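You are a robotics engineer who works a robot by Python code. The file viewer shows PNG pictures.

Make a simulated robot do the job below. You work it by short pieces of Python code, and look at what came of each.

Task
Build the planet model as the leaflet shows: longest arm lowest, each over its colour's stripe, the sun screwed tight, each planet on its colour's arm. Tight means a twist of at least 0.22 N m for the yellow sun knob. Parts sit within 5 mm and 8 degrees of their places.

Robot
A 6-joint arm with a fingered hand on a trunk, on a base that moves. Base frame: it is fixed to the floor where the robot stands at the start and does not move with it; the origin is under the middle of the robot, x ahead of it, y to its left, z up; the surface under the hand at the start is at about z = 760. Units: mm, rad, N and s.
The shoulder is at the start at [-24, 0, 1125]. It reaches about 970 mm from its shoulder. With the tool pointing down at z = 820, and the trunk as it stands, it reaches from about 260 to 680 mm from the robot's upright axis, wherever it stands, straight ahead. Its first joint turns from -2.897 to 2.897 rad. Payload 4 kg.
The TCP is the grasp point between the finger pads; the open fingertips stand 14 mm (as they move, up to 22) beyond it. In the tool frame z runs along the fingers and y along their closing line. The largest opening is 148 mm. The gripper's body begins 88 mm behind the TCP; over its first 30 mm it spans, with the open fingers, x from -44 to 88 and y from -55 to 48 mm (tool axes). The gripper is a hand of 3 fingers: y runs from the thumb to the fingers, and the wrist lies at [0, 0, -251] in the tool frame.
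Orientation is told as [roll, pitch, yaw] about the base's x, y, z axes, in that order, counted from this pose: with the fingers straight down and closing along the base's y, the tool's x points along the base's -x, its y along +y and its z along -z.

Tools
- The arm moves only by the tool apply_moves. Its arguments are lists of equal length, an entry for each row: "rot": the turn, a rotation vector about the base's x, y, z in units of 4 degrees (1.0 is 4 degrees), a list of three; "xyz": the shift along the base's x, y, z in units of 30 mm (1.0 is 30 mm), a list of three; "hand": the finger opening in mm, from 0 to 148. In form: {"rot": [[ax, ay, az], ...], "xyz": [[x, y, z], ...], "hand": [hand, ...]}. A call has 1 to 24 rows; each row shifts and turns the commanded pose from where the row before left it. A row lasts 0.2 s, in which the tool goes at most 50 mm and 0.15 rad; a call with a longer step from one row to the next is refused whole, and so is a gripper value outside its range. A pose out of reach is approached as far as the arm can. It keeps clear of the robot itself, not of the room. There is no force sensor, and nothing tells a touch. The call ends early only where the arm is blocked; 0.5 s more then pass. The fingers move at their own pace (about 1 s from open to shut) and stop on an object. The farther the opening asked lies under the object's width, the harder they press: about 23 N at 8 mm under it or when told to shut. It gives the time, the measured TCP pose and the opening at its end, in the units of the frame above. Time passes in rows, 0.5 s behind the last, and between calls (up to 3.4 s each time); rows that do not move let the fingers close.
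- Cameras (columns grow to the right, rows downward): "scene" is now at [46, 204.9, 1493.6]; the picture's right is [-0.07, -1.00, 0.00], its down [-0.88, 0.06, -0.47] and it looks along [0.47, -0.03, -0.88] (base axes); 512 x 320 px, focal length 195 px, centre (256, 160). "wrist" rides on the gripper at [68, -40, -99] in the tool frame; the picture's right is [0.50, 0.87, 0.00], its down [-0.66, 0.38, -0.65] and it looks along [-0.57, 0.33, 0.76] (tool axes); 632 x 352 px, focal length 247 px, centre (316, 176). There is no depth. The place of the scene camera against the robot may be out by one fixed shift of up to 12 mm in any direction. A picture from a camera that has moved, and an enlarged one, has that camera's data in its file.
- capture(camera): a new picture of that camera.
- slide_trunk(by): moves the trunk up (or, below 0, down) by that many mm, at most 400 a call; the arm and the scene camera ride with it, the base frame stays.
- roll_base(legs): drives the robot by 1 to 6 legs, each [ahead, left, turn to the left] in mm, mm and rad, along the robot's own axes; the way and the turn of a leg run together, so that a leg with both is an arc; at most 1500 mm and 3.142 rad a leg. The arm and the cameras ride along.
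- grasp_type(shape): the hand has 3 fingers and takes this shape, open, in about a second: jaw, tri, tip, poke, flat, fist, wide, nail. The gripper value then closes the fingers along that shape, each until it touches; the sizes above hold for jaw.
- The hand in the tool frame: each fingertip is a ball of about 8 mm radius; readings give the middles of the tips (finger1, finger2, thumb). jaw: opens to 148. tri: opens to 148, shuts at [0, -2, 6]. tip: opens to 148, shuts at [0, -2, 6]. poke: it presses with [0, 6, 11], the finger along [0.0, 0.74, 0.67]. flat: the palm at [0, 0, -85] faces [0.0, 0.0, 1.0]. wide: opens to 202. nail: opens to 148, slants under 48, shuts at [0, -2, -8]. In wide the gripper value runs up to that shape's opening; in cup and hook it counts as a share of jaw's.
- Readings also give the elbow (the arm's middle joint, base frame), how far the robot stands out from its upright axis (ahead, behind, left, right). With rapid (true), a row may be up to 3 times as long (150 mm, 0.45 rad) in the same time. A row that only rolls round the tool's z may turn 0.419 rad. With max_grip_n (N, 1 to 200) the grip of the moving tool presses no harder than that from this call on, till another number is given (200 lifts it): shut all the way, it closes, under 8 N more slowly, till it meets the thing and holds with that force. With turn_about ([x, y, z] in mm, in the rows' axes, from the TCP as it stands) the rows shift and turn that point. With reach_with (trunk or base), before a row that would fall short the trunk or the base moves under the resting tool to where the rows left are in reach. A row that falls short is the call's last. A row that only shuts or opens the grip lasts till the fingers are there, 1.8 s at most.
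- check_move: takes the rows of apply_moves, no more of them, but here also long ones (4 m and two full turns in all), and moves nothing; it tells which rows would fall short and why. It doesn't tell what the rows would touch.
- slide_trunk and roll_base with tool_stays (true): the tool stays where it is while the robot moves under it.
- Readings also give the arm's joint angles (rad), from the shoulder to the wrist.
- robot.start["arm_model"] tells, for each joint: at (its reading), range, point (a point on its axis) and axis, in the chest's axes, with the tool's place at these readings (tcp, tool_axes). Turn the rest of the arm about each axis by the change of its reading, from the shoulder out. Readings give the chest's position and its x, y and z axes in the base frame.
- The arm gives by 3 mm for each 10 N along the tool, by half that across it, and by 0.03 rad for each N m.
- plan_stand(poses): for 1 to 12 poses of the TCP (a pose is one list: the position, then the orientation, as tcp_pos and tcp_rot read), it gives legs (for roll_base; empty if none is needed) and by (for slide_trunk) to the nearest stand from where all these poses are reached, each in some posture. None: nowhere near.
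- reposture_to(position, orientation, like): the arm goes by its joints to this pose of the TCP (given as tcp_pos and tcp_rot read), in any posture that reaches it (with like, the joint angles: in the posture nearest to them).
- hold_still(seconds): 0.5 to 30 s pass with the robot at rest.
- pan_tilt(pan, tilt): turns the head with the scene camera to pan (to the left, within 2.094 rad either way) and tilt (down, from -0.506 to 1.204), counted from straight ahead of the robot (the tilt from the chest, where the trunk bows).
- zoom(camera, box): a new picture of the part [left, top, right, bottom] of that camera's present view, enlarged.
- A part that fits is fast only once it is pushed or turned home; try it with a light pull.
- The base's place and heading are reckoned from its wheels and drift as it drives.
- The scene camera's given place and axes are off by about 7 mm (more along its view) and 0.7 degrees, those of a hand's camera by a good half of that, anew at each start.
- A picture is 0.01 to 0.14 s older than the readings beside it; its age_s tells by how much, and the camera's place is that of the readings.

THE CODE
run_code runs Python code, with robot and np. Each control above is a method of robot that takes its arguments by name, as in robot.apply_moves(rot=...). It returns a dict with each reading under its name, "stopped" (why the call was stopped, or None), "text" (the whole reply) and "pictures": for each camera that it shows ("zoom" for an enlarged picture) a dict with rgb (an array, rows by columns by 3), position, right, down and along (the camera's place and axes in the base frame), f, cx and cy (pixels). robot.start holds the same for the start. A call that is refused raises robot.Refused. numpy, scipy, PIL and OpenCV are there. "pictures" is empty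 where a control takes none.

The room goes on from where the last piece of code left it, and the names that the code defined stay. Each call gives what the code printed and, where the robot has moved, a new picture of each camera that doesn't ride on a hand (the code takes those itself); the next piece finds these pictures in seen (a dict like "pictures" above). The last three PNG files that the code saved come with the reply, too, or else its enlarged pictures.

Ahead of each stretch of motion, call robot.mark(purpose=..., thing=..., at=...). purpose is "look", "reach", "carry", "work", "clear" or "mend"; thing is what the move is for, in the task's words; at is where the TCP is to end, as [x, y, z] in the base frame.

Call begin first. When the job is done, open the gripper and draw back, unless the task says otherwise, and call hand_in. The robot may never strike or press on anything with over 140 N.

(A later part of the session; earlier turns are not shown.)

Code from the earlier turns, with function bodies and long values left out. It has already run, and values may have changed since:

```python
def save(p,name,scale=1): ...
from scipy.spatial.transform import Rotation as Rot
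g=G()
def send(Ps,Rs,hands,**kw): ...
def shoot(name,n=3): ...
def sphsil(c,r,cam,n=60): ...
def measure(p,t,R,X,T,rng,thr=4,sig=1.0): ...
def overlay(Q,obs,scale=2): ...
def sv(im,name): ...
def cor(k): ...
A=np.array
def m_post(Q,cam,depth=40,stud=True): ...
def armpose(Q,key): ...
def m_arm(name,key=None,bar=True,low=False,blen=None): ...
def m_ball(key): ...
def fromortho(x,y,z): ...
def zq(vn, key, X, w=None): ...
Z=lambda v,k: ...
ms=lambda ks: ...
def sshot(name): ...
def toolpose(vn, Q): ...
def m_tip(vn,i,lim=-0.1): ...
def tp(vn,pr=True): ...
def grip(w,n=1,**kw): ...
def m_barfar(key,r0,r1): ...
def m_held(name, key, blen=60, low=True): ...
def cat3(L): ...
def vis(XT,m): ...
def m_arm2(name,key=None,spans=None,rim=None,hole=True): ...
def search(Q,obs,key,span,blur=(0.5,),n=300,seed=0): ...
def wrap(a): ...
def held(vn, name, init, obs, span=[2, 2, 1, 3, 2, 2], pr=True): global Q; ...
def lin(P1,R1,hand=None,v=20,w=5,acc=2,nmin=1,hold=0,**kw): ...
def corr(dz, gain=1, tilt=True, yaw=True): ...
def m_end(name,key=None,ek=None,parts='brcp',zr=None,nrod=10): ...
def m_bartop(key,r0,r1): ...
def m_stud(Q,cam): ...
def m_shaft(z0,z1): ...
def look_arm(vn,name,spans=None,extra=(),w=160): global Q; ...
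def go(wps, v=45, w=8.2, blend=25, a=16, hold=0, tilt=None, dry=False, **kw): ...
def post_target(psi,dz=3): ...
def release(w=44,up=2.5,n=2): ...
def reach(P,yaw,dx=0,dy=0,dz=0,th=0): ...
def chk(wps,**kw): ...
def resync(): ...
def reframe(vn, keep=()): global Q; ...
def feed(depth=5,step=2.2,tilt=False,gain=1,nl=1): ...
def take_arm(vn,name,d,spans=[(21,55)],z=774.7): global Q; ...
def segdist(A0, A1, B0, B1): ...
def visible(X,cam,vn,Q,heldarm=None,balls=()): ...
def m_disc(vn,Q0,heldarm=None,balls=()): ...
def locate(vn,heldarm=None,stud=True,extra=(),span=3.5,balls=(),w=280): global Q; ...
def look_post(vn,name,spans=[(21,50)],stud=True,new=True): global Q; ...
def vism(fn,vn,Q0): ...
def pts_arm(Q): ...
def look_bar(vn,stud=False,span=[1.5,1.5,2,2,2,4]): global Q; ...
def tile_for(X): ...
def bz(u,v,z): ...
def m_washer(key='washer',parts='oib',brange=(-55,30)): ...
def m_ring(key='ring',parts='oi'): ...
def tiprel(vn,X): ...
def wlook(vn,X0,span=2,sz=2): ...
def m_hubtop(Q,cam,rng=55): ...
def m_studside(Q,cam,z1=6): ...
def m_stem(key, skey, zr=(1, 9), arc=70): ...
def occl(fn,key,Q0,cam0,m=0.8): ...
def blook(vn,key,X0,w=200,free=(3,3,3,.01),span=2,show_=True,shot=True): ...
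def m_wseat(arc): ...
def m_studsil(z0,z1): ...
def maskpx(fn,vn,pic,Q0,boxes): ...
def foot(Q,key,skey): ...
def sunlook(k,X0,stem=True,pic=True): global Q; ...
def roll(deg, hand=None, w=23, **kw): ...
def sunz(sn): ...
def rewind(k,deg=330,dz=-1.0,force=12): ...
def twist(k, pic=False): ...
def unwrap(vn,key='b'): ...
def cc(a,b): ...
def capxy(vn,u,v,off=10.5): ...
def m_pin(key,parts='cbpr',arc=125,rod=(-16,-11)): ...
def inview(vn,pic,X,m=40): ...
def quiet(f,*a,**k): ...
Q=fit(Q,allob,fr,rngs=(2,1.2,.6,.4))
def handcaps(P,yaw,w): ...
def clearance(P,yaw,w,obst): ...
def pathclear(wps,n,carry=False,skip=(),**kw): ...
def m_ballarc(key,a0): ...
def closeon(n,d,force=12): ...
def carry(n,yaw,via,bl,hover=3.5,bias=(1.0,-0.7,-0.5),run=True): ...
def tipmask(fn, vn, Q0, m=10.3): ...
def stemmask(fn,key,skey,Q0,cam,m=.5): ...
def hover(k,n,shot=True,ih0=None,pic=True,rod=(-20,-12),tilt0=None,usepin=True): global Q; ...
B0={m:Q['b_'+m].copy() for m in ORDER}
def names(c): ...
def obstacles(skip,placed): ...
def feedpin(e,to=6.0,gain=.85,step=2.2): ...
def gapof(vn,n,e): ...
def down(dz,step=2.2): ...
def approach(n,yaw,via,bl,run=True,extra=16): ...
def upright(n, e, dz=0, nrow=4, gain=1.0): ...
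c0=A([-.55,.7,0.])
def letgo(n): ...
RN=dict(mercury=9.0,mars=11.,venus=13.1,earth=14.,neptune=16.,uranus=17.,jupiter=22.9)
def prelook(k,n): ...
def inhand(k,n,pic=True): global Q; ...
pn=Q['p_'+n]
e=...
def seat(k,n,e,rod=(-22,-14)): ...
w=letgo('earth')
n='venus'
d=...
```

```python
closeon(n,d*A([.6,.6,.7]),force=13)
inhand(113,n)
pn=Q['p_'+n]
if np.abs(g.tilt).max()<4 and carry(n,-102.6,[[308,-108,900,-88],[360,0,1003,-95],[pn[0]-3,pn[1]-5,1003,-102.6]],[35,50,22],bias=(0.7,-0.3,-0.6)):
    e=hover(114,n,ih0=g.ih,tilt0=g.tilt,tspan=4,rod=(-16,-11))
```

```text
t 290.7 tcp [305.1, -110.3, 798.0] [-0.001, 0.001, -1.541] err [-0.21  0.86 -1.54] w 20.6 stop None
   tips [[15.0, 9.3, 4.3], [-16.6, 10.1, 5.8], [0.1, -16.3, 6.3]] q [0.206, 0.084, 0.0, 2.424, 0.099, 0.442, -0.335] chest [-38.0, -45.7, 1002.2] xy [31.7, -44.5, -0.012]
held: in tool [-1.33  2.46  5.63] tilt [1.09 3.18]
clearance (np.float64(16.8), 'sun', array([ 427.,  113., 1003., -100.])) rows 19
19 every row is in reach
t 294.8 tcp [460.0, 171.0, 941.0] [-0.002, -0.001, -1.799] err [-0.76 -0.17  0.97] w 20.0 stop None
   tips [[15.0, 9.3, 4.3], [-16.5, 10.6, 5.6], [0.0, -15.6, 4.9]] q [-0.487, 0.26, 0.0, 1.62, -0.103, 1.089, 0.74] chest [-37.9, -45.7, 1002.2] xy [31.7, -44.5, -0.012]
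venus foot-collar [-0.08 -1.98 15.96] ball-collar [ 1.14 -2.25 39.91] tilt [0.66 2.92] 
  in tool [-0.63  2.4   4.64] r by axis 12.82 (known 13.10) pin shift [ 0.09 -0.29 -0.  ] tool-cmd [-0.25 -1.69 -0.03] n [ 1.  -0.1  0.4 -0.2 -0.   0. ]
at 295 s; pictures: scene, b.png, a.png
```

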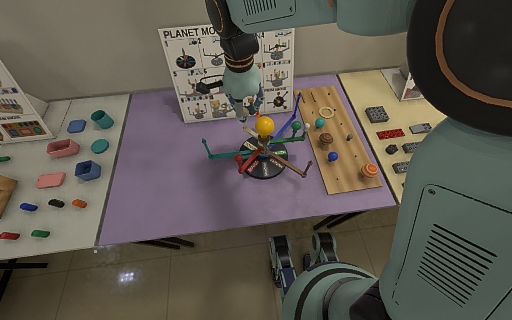

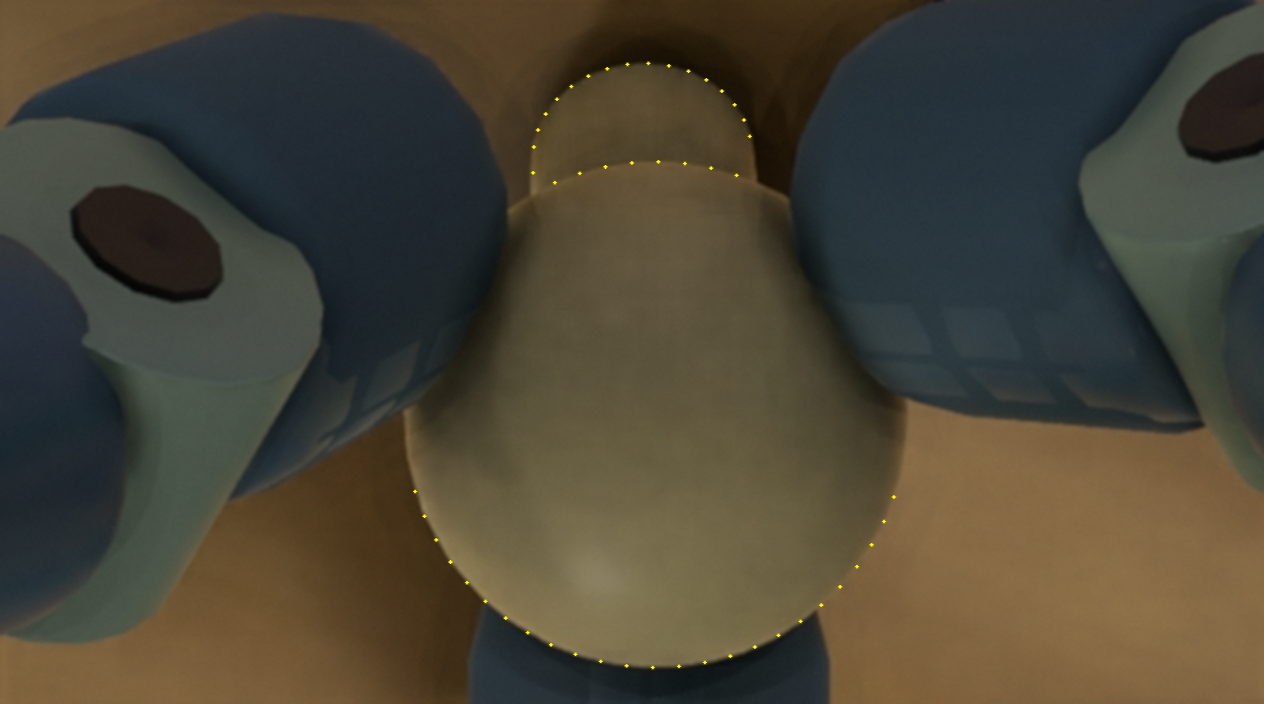

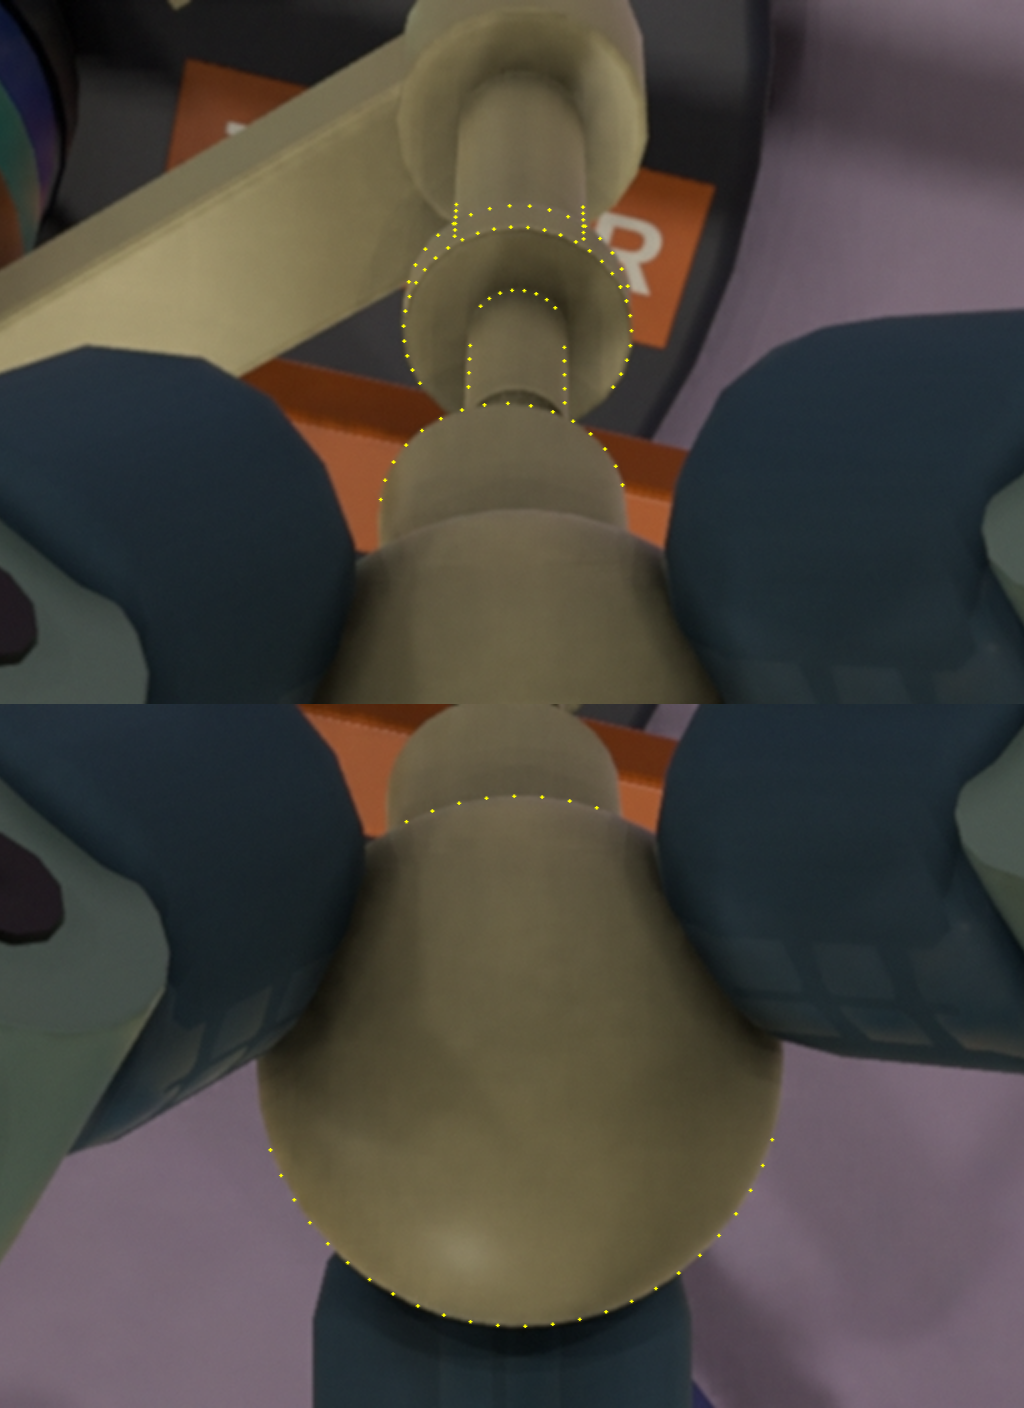

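```python
def feedpin(e,to=6.0,gain=.85,step=2.2):
    P0=g.P.copy();R_=g.R.copy();tl=np.radians([*g.tilt,0])*(1 if np.hypot(*g.tilt)>2.2 else 0)
    L=Q['st_'+n][1];lever=g.R@(g.ih-c0)+Rot.from_rotvec(np.radians([*g.tilt,0])).apply([0,0,-L]);dR=lambda s:Rot.from_rotvec(-tl*s).as_matrix()
    c=A([-e[0]*gain,-e[1]*gain,0]);cc_=lambda s:c*min(1,s*1.4)-(dR(s)@lever-lever)
    z1=max(0,e[2]-13.4);tot=e[2]-to;n_=int(np.ceil((tot-z1)/step));ss_=[.5,1] if not tl.any() else [.3,.7,1]
    Ps=[P0+cc_(s)-[0,0,z1*s] for s in ss_]+[P0+cc_(1)-[0,0,z1+(tot-z1)*(i+1)/n_] for i in range(n_)]
    send(Ps,[dR(s)@R_ for s in ss_]+[dR(1)@R_]*n_,[g.hand]*len(Ps));g.tilt=g.tilt-np.degrees(tl[:2])
seat(115,n,e,rod=(-17,-13))
```

```text
t 296.6 tcp [459.0, 174.3, 929.5] [0.053, 0.001, -1.799] err [-0.38  1.12 -0.51] w 20.0 stop None
   tips [[15.0, 9.3, 4.3], [-16.5, 10.6, 5.6], [0.0, -15.6, 4.9]] q [-0.508, 0.246, 0.0, 1.679, -0.152, 1.007, 0.791] chest [-37.9, -45.7, 1002.2] xy [31.7, -44.5, -0.012]
venus foot-collar [ 0.42 -0.15  5.25] ball-collar [ 0.41 -0.08 29.24] tilt [-0.16 -0.02] 
  in tool [-0.62  2.42  4.64] r by axis 12.82 (known 13.10) pin shift [ 0.12 -0.13  0.  ] tool-cmd [ 0.15 -1.32 -0.81] n [ 0.3 -0.1 -0.3 -0.1 -0.8  1.1]
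gap 5.7079508703064
t 297.7 tcp [460.0, 174.3, 923.2] [0.053, 0.001, -1.799] err [0.62 1.12 0.88] w 20.3 stop None
   tips [[15.0, 9.3, 4.3], [-16.5, 10.6, 5.6], [0.0, -15.6, 4.9]] q [-0.506, 0.255, 0.0, 1.688, -0.154, 0.988, 0.794] chest [-38.0, -45.7, 1002.2] xy [31.7, -44.5, -0.012]
v116 tool [459.97 172.78 923.36] rpy deg [   2.98    0.19 -102.91] - cmd [ 0.59 -0.4   1.04] rot err mrad [ 3.34 -0.62 -5.43]
at 298 s; pictures: scene, a.png, b.png
```

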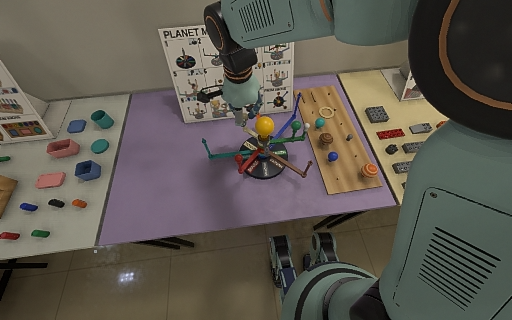

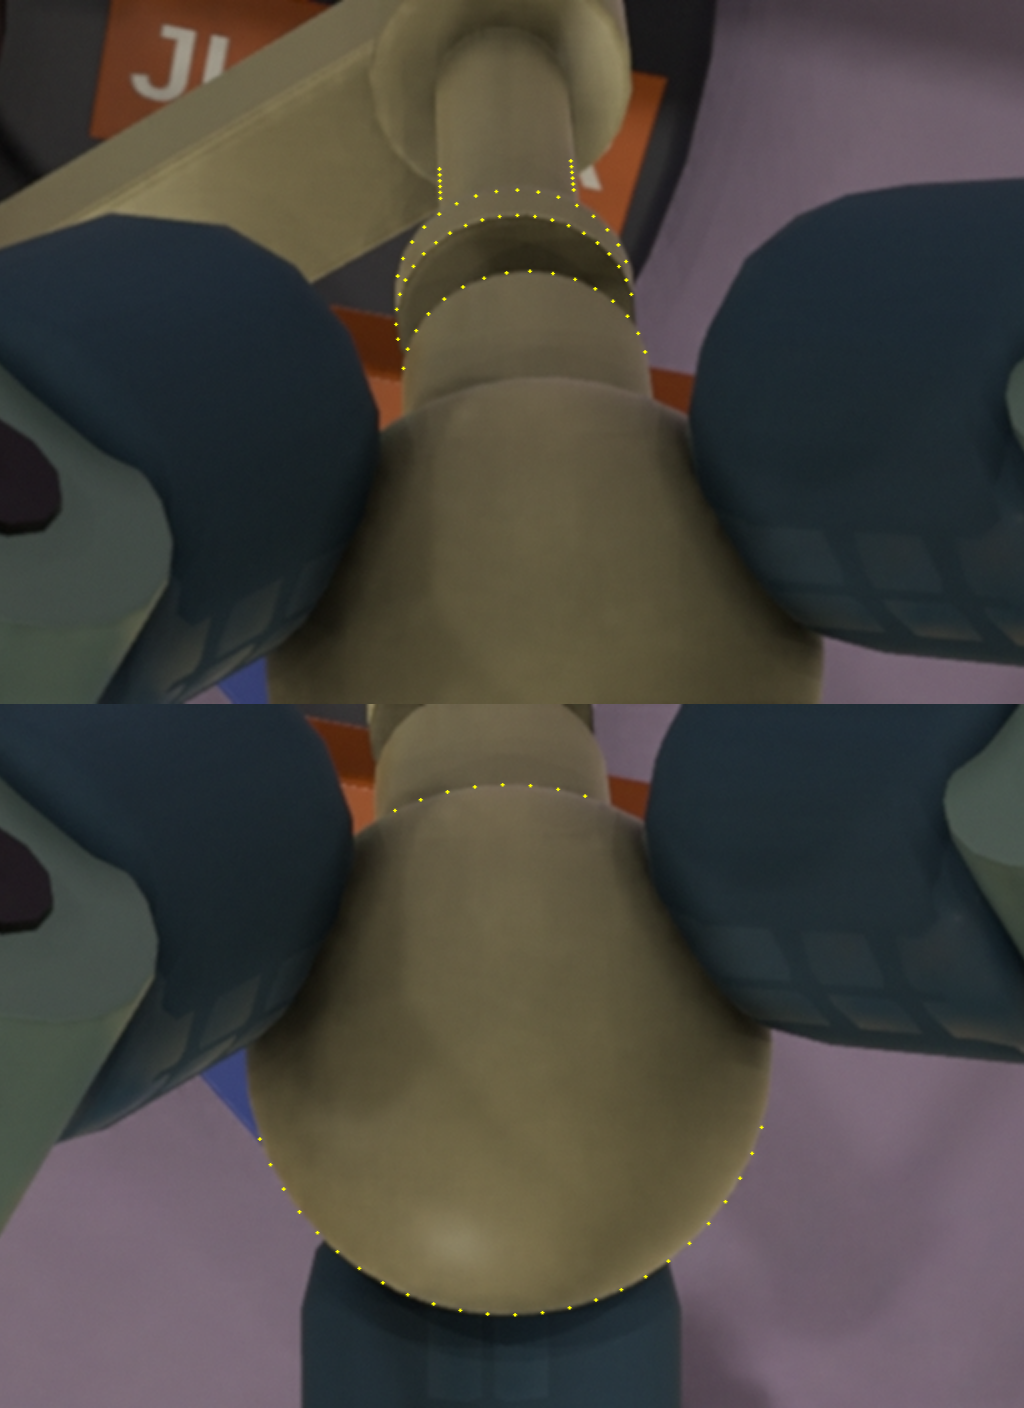

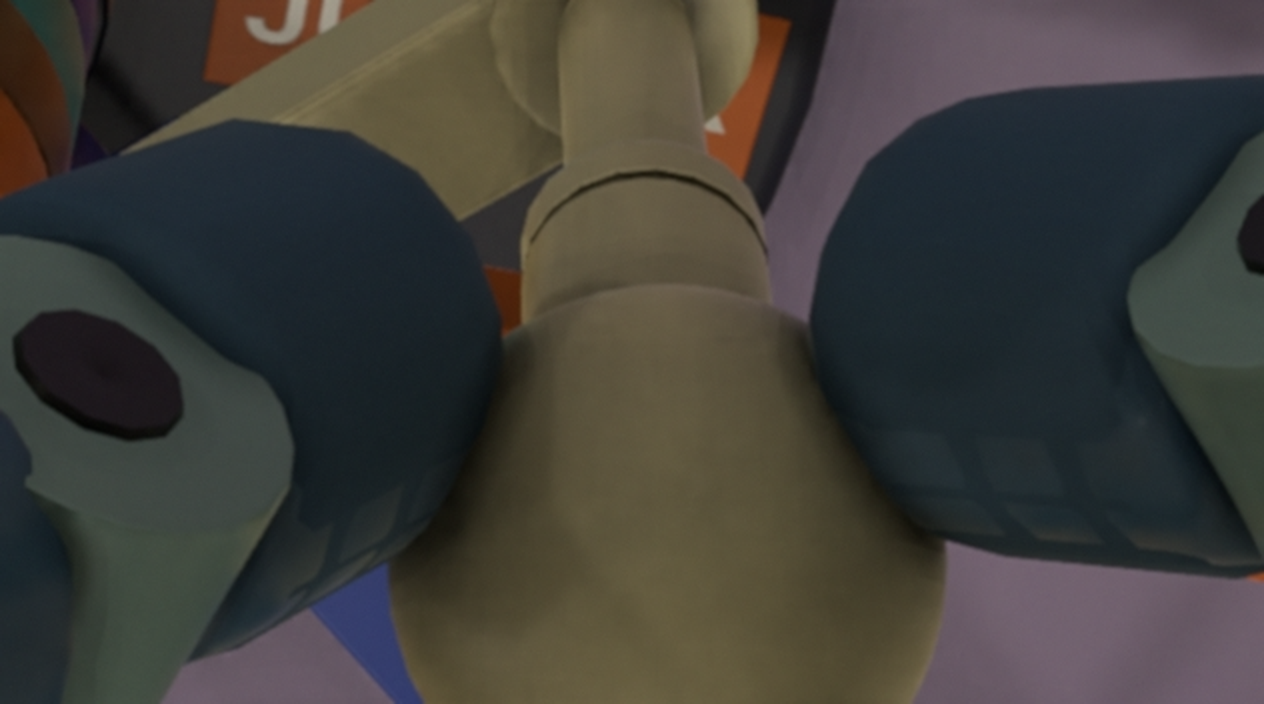

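```python
w=letgo('venus');n='mercury'
if approach(n,-90,[[g.P[0],g.P[1],990,g.yaw,w],[457,-40,988,-94],[452,-186,900,-90]],[20,70,35]):
    d=prelook(117,n);print('correction',d)
    closeon(n,d*A([.6,.6,.7]),force=12)
    inhand(118,n)
```

```text
t 298.5 tcp [460.0, 174.2, 923.2] [0.053, 0.001, -1.799] err [ 0.62  1.02 -0.12] w 35.0 stop None
   tips [[21.5, 12.9, 5.7], [-23.0, 13.3, 6.5], [0.0, -24.9, 5.9]] q [-0.506, 0.253, 0.0, 1.688, -0.154, 0.99, 0.794] chest [-37.9, -45.7, 1002.1] xy [31.7, -44.5, -0.012]
clearance (np.float64(1.9), 'venus', array([ 459.,  173.,  927., -103.])) rows 17
17 every row is in reach
t 302.2 tcp [452.0, -190.6, 790.8] [-0.002, 0.003, -1.574] err [ 0.52  0.78 -1.84] w 33.1 stop None
   tips [[21.1, 11.8, 5.0], [-21.0, 11.2, 5.3], [0.0, -24.9, 5.9]] q [0.307, 0.389, 0.0, 1.887, 0.096, 0.681, -0.384] chest [-37.7, -45.8, 1002.2] xy [31.8, -44.5, -0.012]
depth votes (z, xy, r) mm [0.   0.15 1.31] r 8.930878126970185 in tool [-0.15  0.12  4.21] tool-cmd [ 0.7  -0.7  -1.35]
correction [-0.57  0.4   1.29]
t 303.5 tcp [451.7, -190.5, 791.0] [0.0, 0.003, -1.574] err [ 0.56  0.64 -2.54] w 14.8 stop None
   tips [[12.4, 7.2, 4.8], [-12.3, 7.8, 4.9], [0.4, -12.4, 5.6]] q [0.305, 0.387, 0.0, 1.887, 0.096, 0.679, -0.384] chest [-37.9, -45.7, 1002.2] xy [31.7, -44.5, -0.012]
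held: in tool [-0.13  1.63  3.08] tilt [-2.14  3.01]
at 304 s; pictures: scene, a.png, b.png
```

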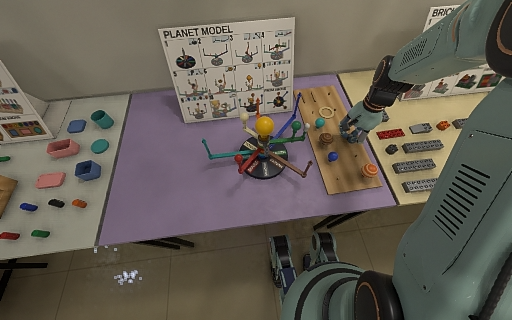

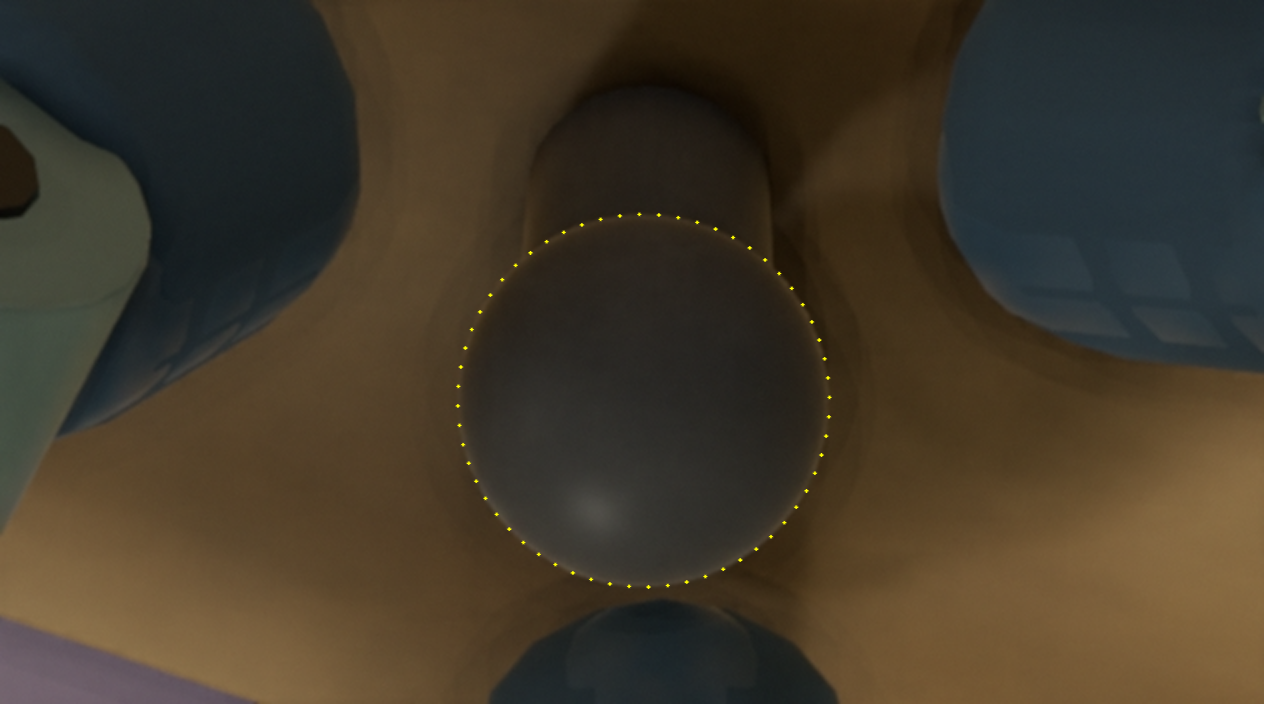

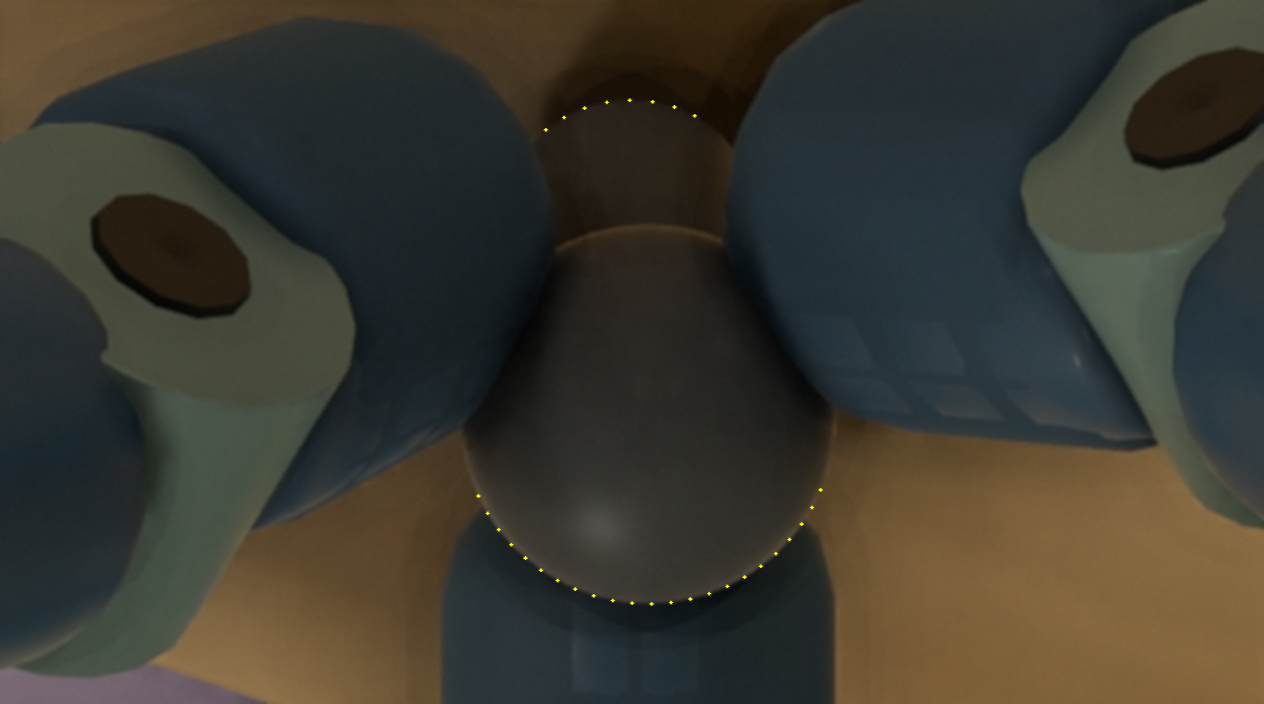

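```python
pn=Q['p_'+n]
if carry(n,-87.6,[[446,-180,880,-90],[365,-20,975,-88],[pn[0]-3,pn[1]-4,980,-87.6]],[35,50,22],bias=(0.9,-0.2,-0.6)):
    e=hover(119,n,ih0=g.ih,tilt0=g.tilt,tspan=3,rod=(-9,-7))
```

```text
clearance (np.float64(10.6), 'sun', array([360., 116., 934., -88.])) rows 18
18 every row is in reach
t 307.4 tcp [360.1, 115.6, 933.9] [0.001, 0.005, -1.533] err [-0.32 -0.23 -0.06] w 14.5 stop None
   tips [[12.5, 7.1, 5.6], [-12.3, 5.7, 5.5], [0.4, -12.4, 5.6]] q [-0.475, -0.01, 0.0, 2.037, -0.108, 0.939, 0.48] chest [-37.8, -45.7, 1002.2] xy [31.7, -44.5, -0.012]
mercury foot-collar [-0.4  -0.79 17.69] ball-collar [ 0.46 -0.02 36.46] tilt [-2.34  2.61] 
  in tool [0.12 1.7  2.5 ] r by axis 9.02 (known 9.00) pin shift [ 0.1  -0.19  0.  ] tool-cmd [-0.24 -0.59 -0.45] n [-0.4  0.1 -0.1  0.1 -1.6  0.8]
at 307 s; pictures: scene, a.png
```

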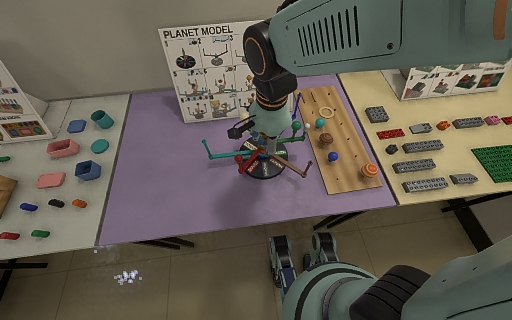

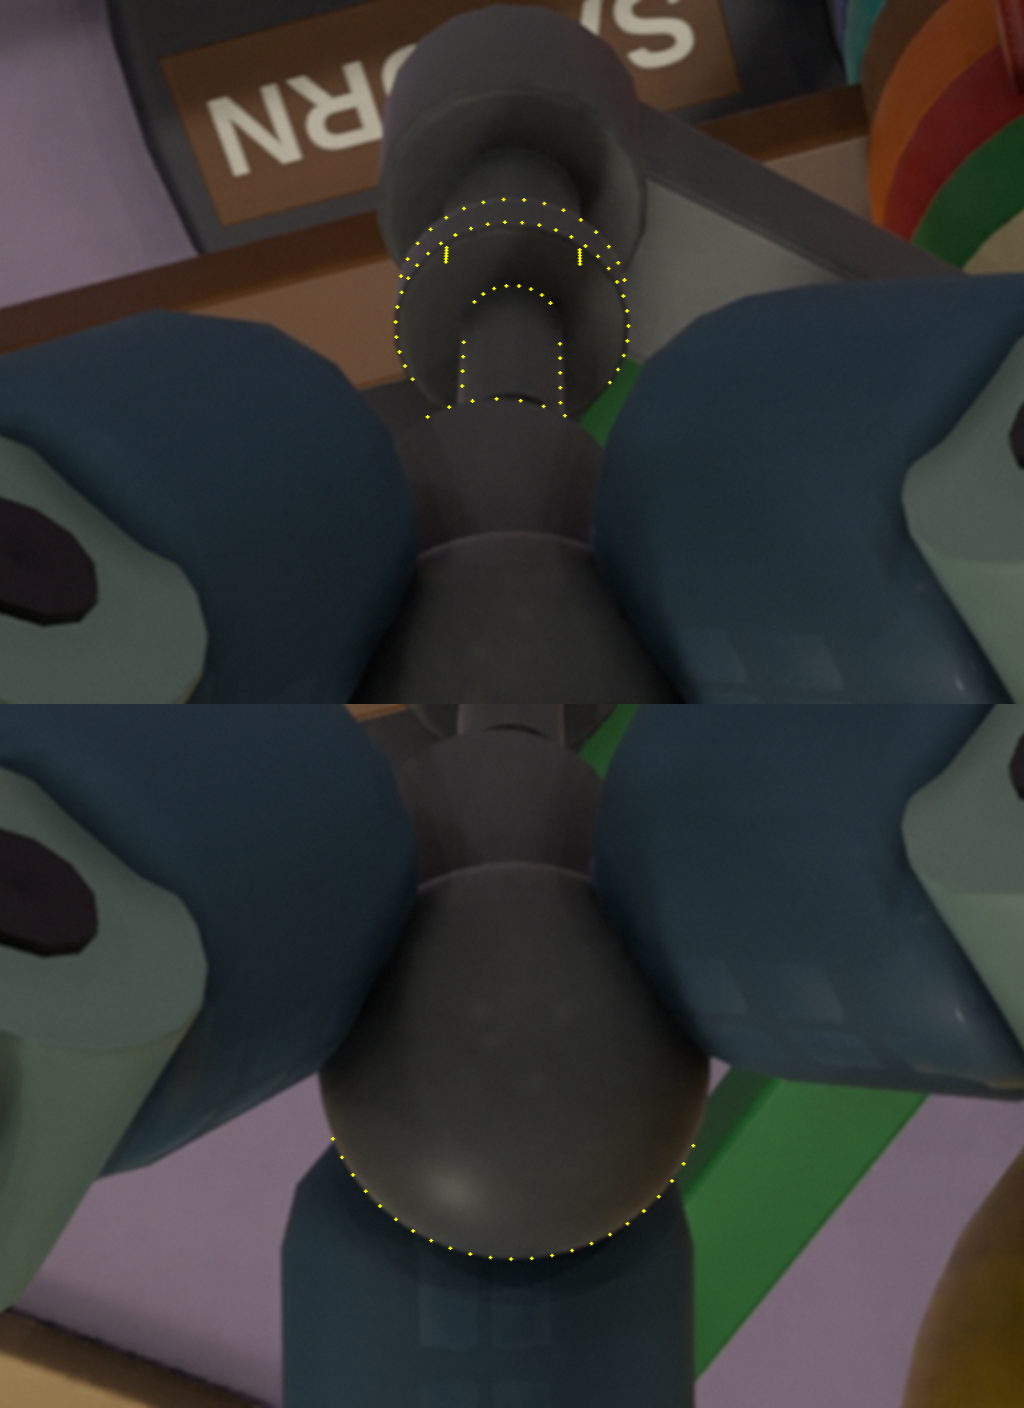

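```python
seat(120,n,e,rod=(-13,-11.5))
```

```text
t 309.1 tcp [359.3, 117.3, 922.0] [0.047, 0.037, -1.532] err [-0.49  1.66 -0.23] w 14.5 stop None
   tips [[12.5, 7.1, 5.6], [-12.3, 5.7, 5.5], [0.4, -12.4, 5.6]] q [-0.461, -0.028, 0.0, 2.098, -0.096, 0.836, 0.463] chest [-37.9, -45.7, 1002.2] xy [31.7, -44.5, -0.012]
mercury foot-collar [0.13 0.24 6.57] ball-collar [ 0.05  0.34 25.37] tilt [-0.32 -0.25] 
  in tool [0.39 1.59 2.18] r by axis 9.09 (known 9.00) pin shift [ 0.06 -0.44  0.  ] tool-cmd [-0.04 -0.63 -0.22] n [ 1.3  0.3  0.6 -0.2 -0.9  0.9]
gap 6.37280248683331
t 310.3 tcp [360.4, 116.5, 913.3] [0.049, 0.037, -1.532] err [ 0.61  0.86 -0.26] w 15.0 stop None
   tips [[12.5, 7.1, 5.6], [-12.3, 5.7, 5.5], [0.4, -12.4, 5.6]] q [-0.459, -0.016, 0.0, 2.108, -0.096, 0.813, 0.463] chest [-38.3, -45.8, 1002.2] xy [31.7, -44.5, -0.012]
v121 tool [360.82 115.28 913.68] rpy deg [  2.79   2.2  -87.62] - cmd [ 1.03 -0.36  0.12] rot err mrad [-0.39 -1.46 -1.37]
at 310 s; pictures: scene, a.png, b.png
```

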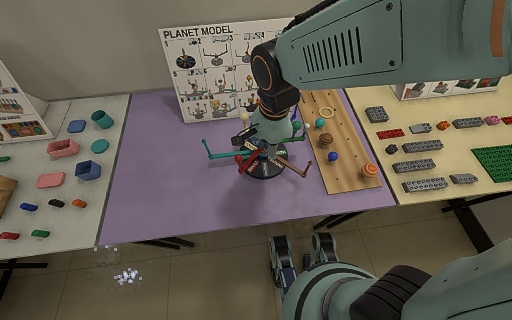

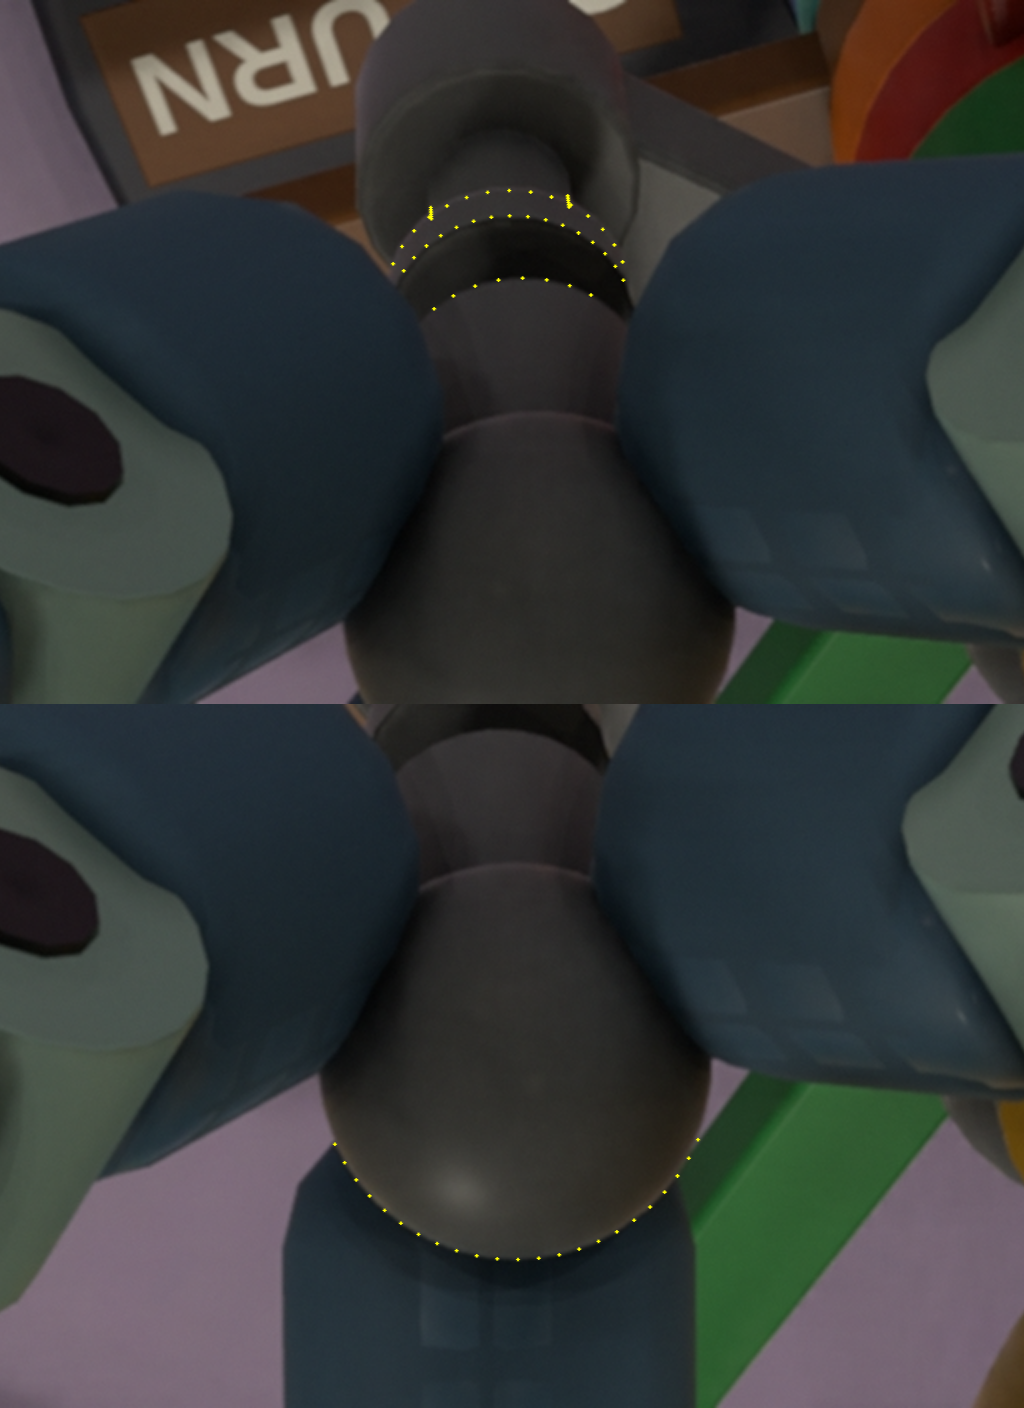

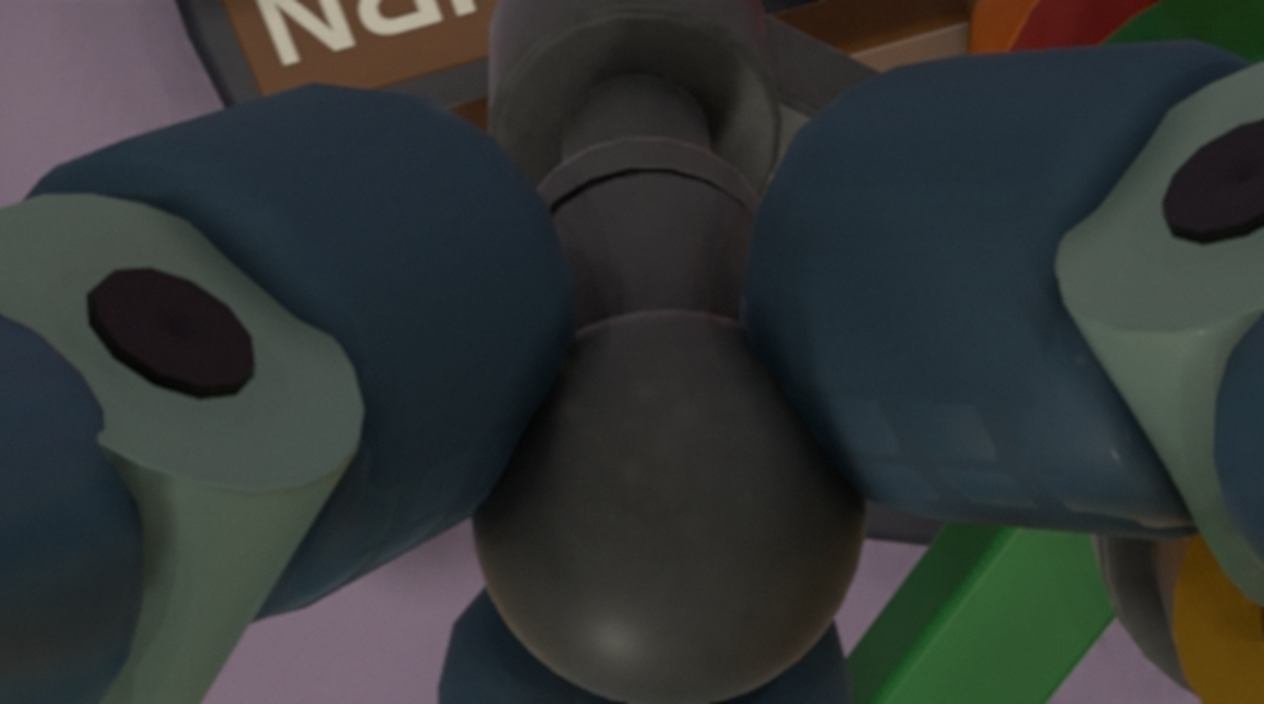

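```python
def letgo(n):
    robot.mark(purpose='clear',thing=n+' planet',at=[float(v) for v in g.P])
    w=round(2*B0[n][3]+14);send([g.P+[0,0,1.0]]*3,[g.R]*3,[w]*3);g.placed.append(n);return w
w=letgo('mercury');n='neptune'
if approach(n,-80,[[g.P[0]-1,g.P[1],980,g.yaw,w],[364,-50,972,-83],[375,-106,885,-80]],[20,45,30]):
    d=prelook(122,n);print('correction',d)
    closeon(n,d*A([.6,.6,.7]),force=13)
    inhand(123,n)
```

```text
t 311.3 tcp [360.8, 116.0, 913.9] [0.047, 0.037, -1.532] err [ 1.01  0.36 -0.66] w 32.2 stop None
   tips [[21.1, 11.8, 4.5], [-19.8, 11.1, 5.8], [-0.2, -23.4, 5.8]] q [-0.459, -0.014, 0.0, 2.108, -0.098, 0.812, 0.463] chest [-37.9, -45.7, 1002.2] xy [31.7, -44.5, -0.012]
clearance (np.float64(3.9), 'mercury', array([360., 116., 918., -88.])) rows 14
14 every row is in reach
t 314.5 tcp [376.5, -104.4, 800.5] [0.004, 0.001, -1.401] err [ 1.18  1.95 -0.93] w 46.7 stop None
   tips [[27.5, 15.9, 5.2], [-27.4, 16.7, 5.9], [-0.3, -31.8, 5.9]] q [0.154, 0.194, 0.0, 2.211, 0.066, 0.538, -0.389] chest [-37.8, -45.7, 1002.2] xy [31.7, -44.5, -0.012]
depth votes (z, xy, r) mm [ 0.   -0.41  2.18] r 15.778179702325229 in tool [-0.64 -0.26  3.87] tool-cmd [ 1.89  0.19 -1.73]
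correction [-0.94 -0.26  1.63]
t 315.8 tcp [374.0, -106.2, 801.6] [0.005, 0.001, -1.402] err [-0.76  0.3  -0.97] w 29.3 stop None
   tips [[17.4, 9.3, 4.8], [-18.2, 10.0, 5.2], [0.0, -21.3, 5.7]] q [0.155, 0.187, 0.0, 2.213, 0.066, 0.541, -0.393] chest [-37.9, -45.7, 1002.2] xy [31.7, -44.5, -0.012]
held: in tool [-0.83  0.85  5.44] tilt [ 0.44 -1.36]
at 316 s; pictures: scene, a.png, b.png
```

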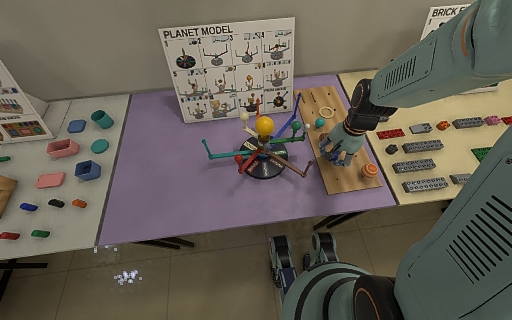

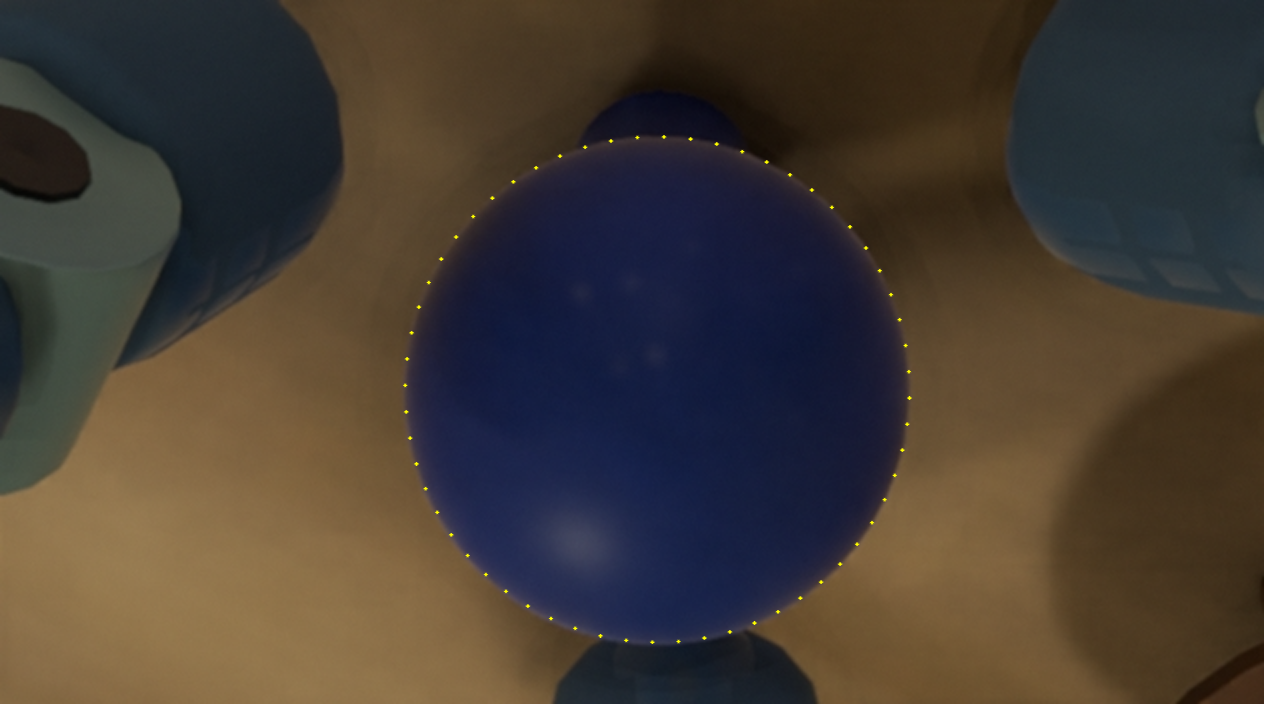

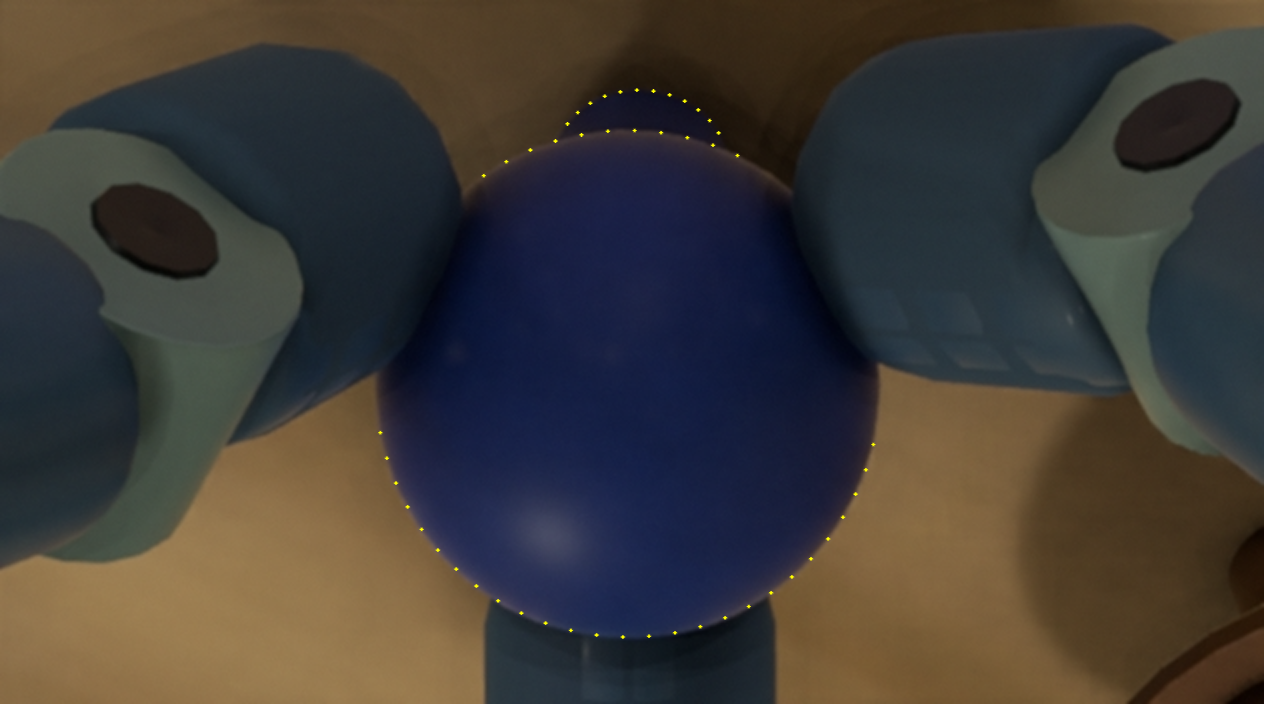

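```python
pn=Q['p_'+n]
if carry(n,-50,[[380,-110,875,-80],[470,-88,966,-62],[pn[0]-3,pn[1]-2,968,-50]],[30,45,14],bias=(0.5,-0.5,-0.6)):
    e=hover(124,n,ih0=g.ih,tilt0=g.tilt,tspan=3,rod=(-22,-14))
```

```text
clearance (np.float64(24.5), 'pin_saturn', array([ 375., -107.,  805.,  -80.])) rows 14
14 every row is in reach
t 319.1 tcp [553.4, -10.8, 942.6] [-0.004, 0.0, -0.88] err [-0.68  0.58 -0.21] w 28.9 stop None
   tips [[17.4, 9.3, 4.8], [-18.2, 10.0, 5.2], [-0.7, -20.1, 4.9]] q [-0.08, 0.36, 0.0, 1.417, -0.019, 1.169, -0.614] chest [-38.0, -45.7, 1002.2] xy [31.7, -44.5, -0.012]
neptune foot-collar [-0.79 -1.27 13.81] ball-collar [-0.63 -1.45 40.92] tilt [0.39 0.34] 
  in tool [-0.54  1.04  5.29] r by axis 15.94 (known 16.00) pin shift [0.1  1.51 0.  ] tool-cmd [-1.16 -0.68 -1.5 ] n [0. 0. 0. 0. 0. 0.]
at 319 s; pictures: scene, a.png
```

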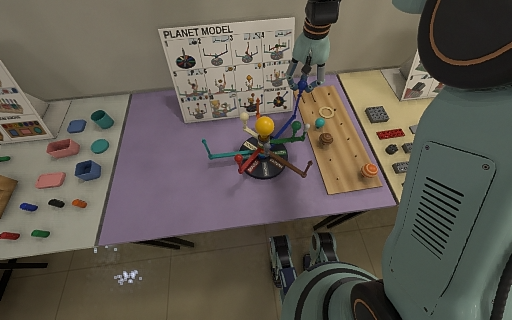

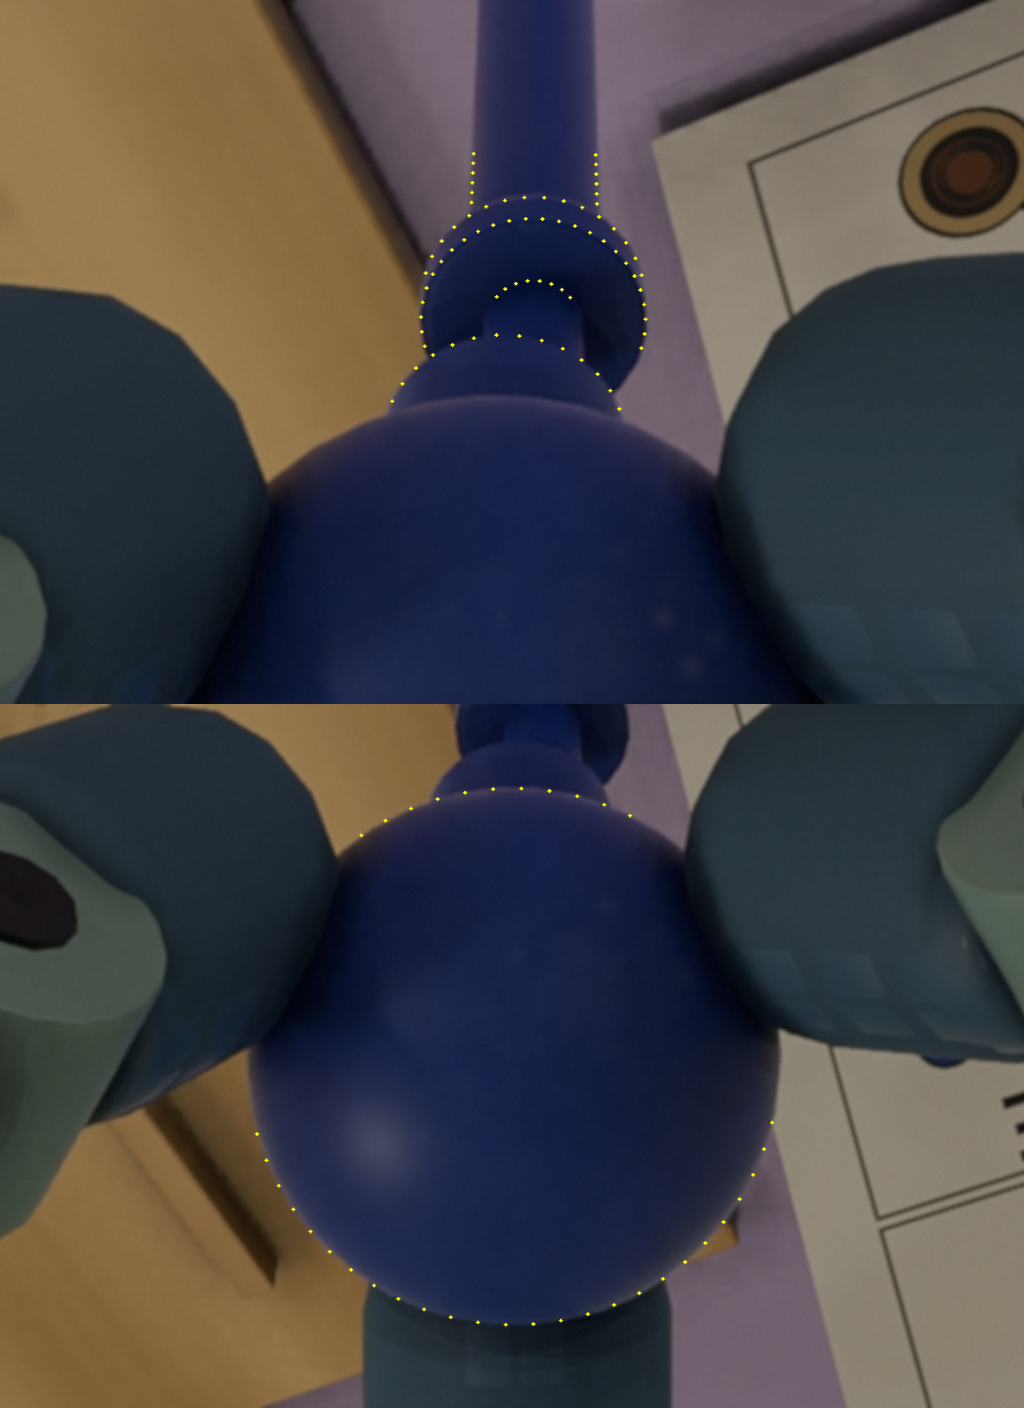

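```python
e=A([-1.0,-1.2,14.3])
seat(125,n,e,rod=(-22,-14))
```

```text
t 320.6 tcp [554.7, -9.9, 932.9] [-0.004, 0.002, -0.88] err [-0.23  0.46 -1.61] w 28.7 stop None
   tips [[17.4, 9.3, 4.8], [-18.2, 10.0, 5.2], [-0.7, -20.1, 4.9]] q [-0.082, 0.372, 0.0, 1.419, -0.019, 1.155, -0.613] chest [-38.0, -45.7, 1002.2] xy [31.7, -44.5, -0.012]
neptune foot-collar [ 0.75 -0.28  4.93] ball-collar [ 1.26 -0.59 32.03] tilt [0.66 1.08] 
  in tool [-0.66  1.14  5.51] r by axis 15.88 (known 16.00) pin shift [ 1.69  2.36 -0.  ] tool-cmd [ 1.31  0.03 -1.87] n [0. 0. 0. 0. 0. 0.]
gap 6.365795269122516
t 321.8 tcp [555.8, -10.9, 926.1] [-0.004, 0.0, -0.88] err [ 0.87 -0.54 -0.56] w 29.0 stop None
   tips [[17.4, 9.3, 4.8], [-18.5, 11.3, 4.7], [-0.7, -20.1, 4.9]] q [-0.082, 0.38, 0.0, 1.429, -0.019, 1.136, -0.613] chest [-38.1, -45.8, 1002.2] xy [31.7, -44.5, -0.012]
v126 tool [555.02 -10.75 926.13] rpy deg [ -0.19   0.04 -50.46] - cmd [ 0.08 -0.39 -0.53] rot err mrad [-1.56  2.91 -7.96]
at 322 s; pictures: scene, a.png, b.png
```

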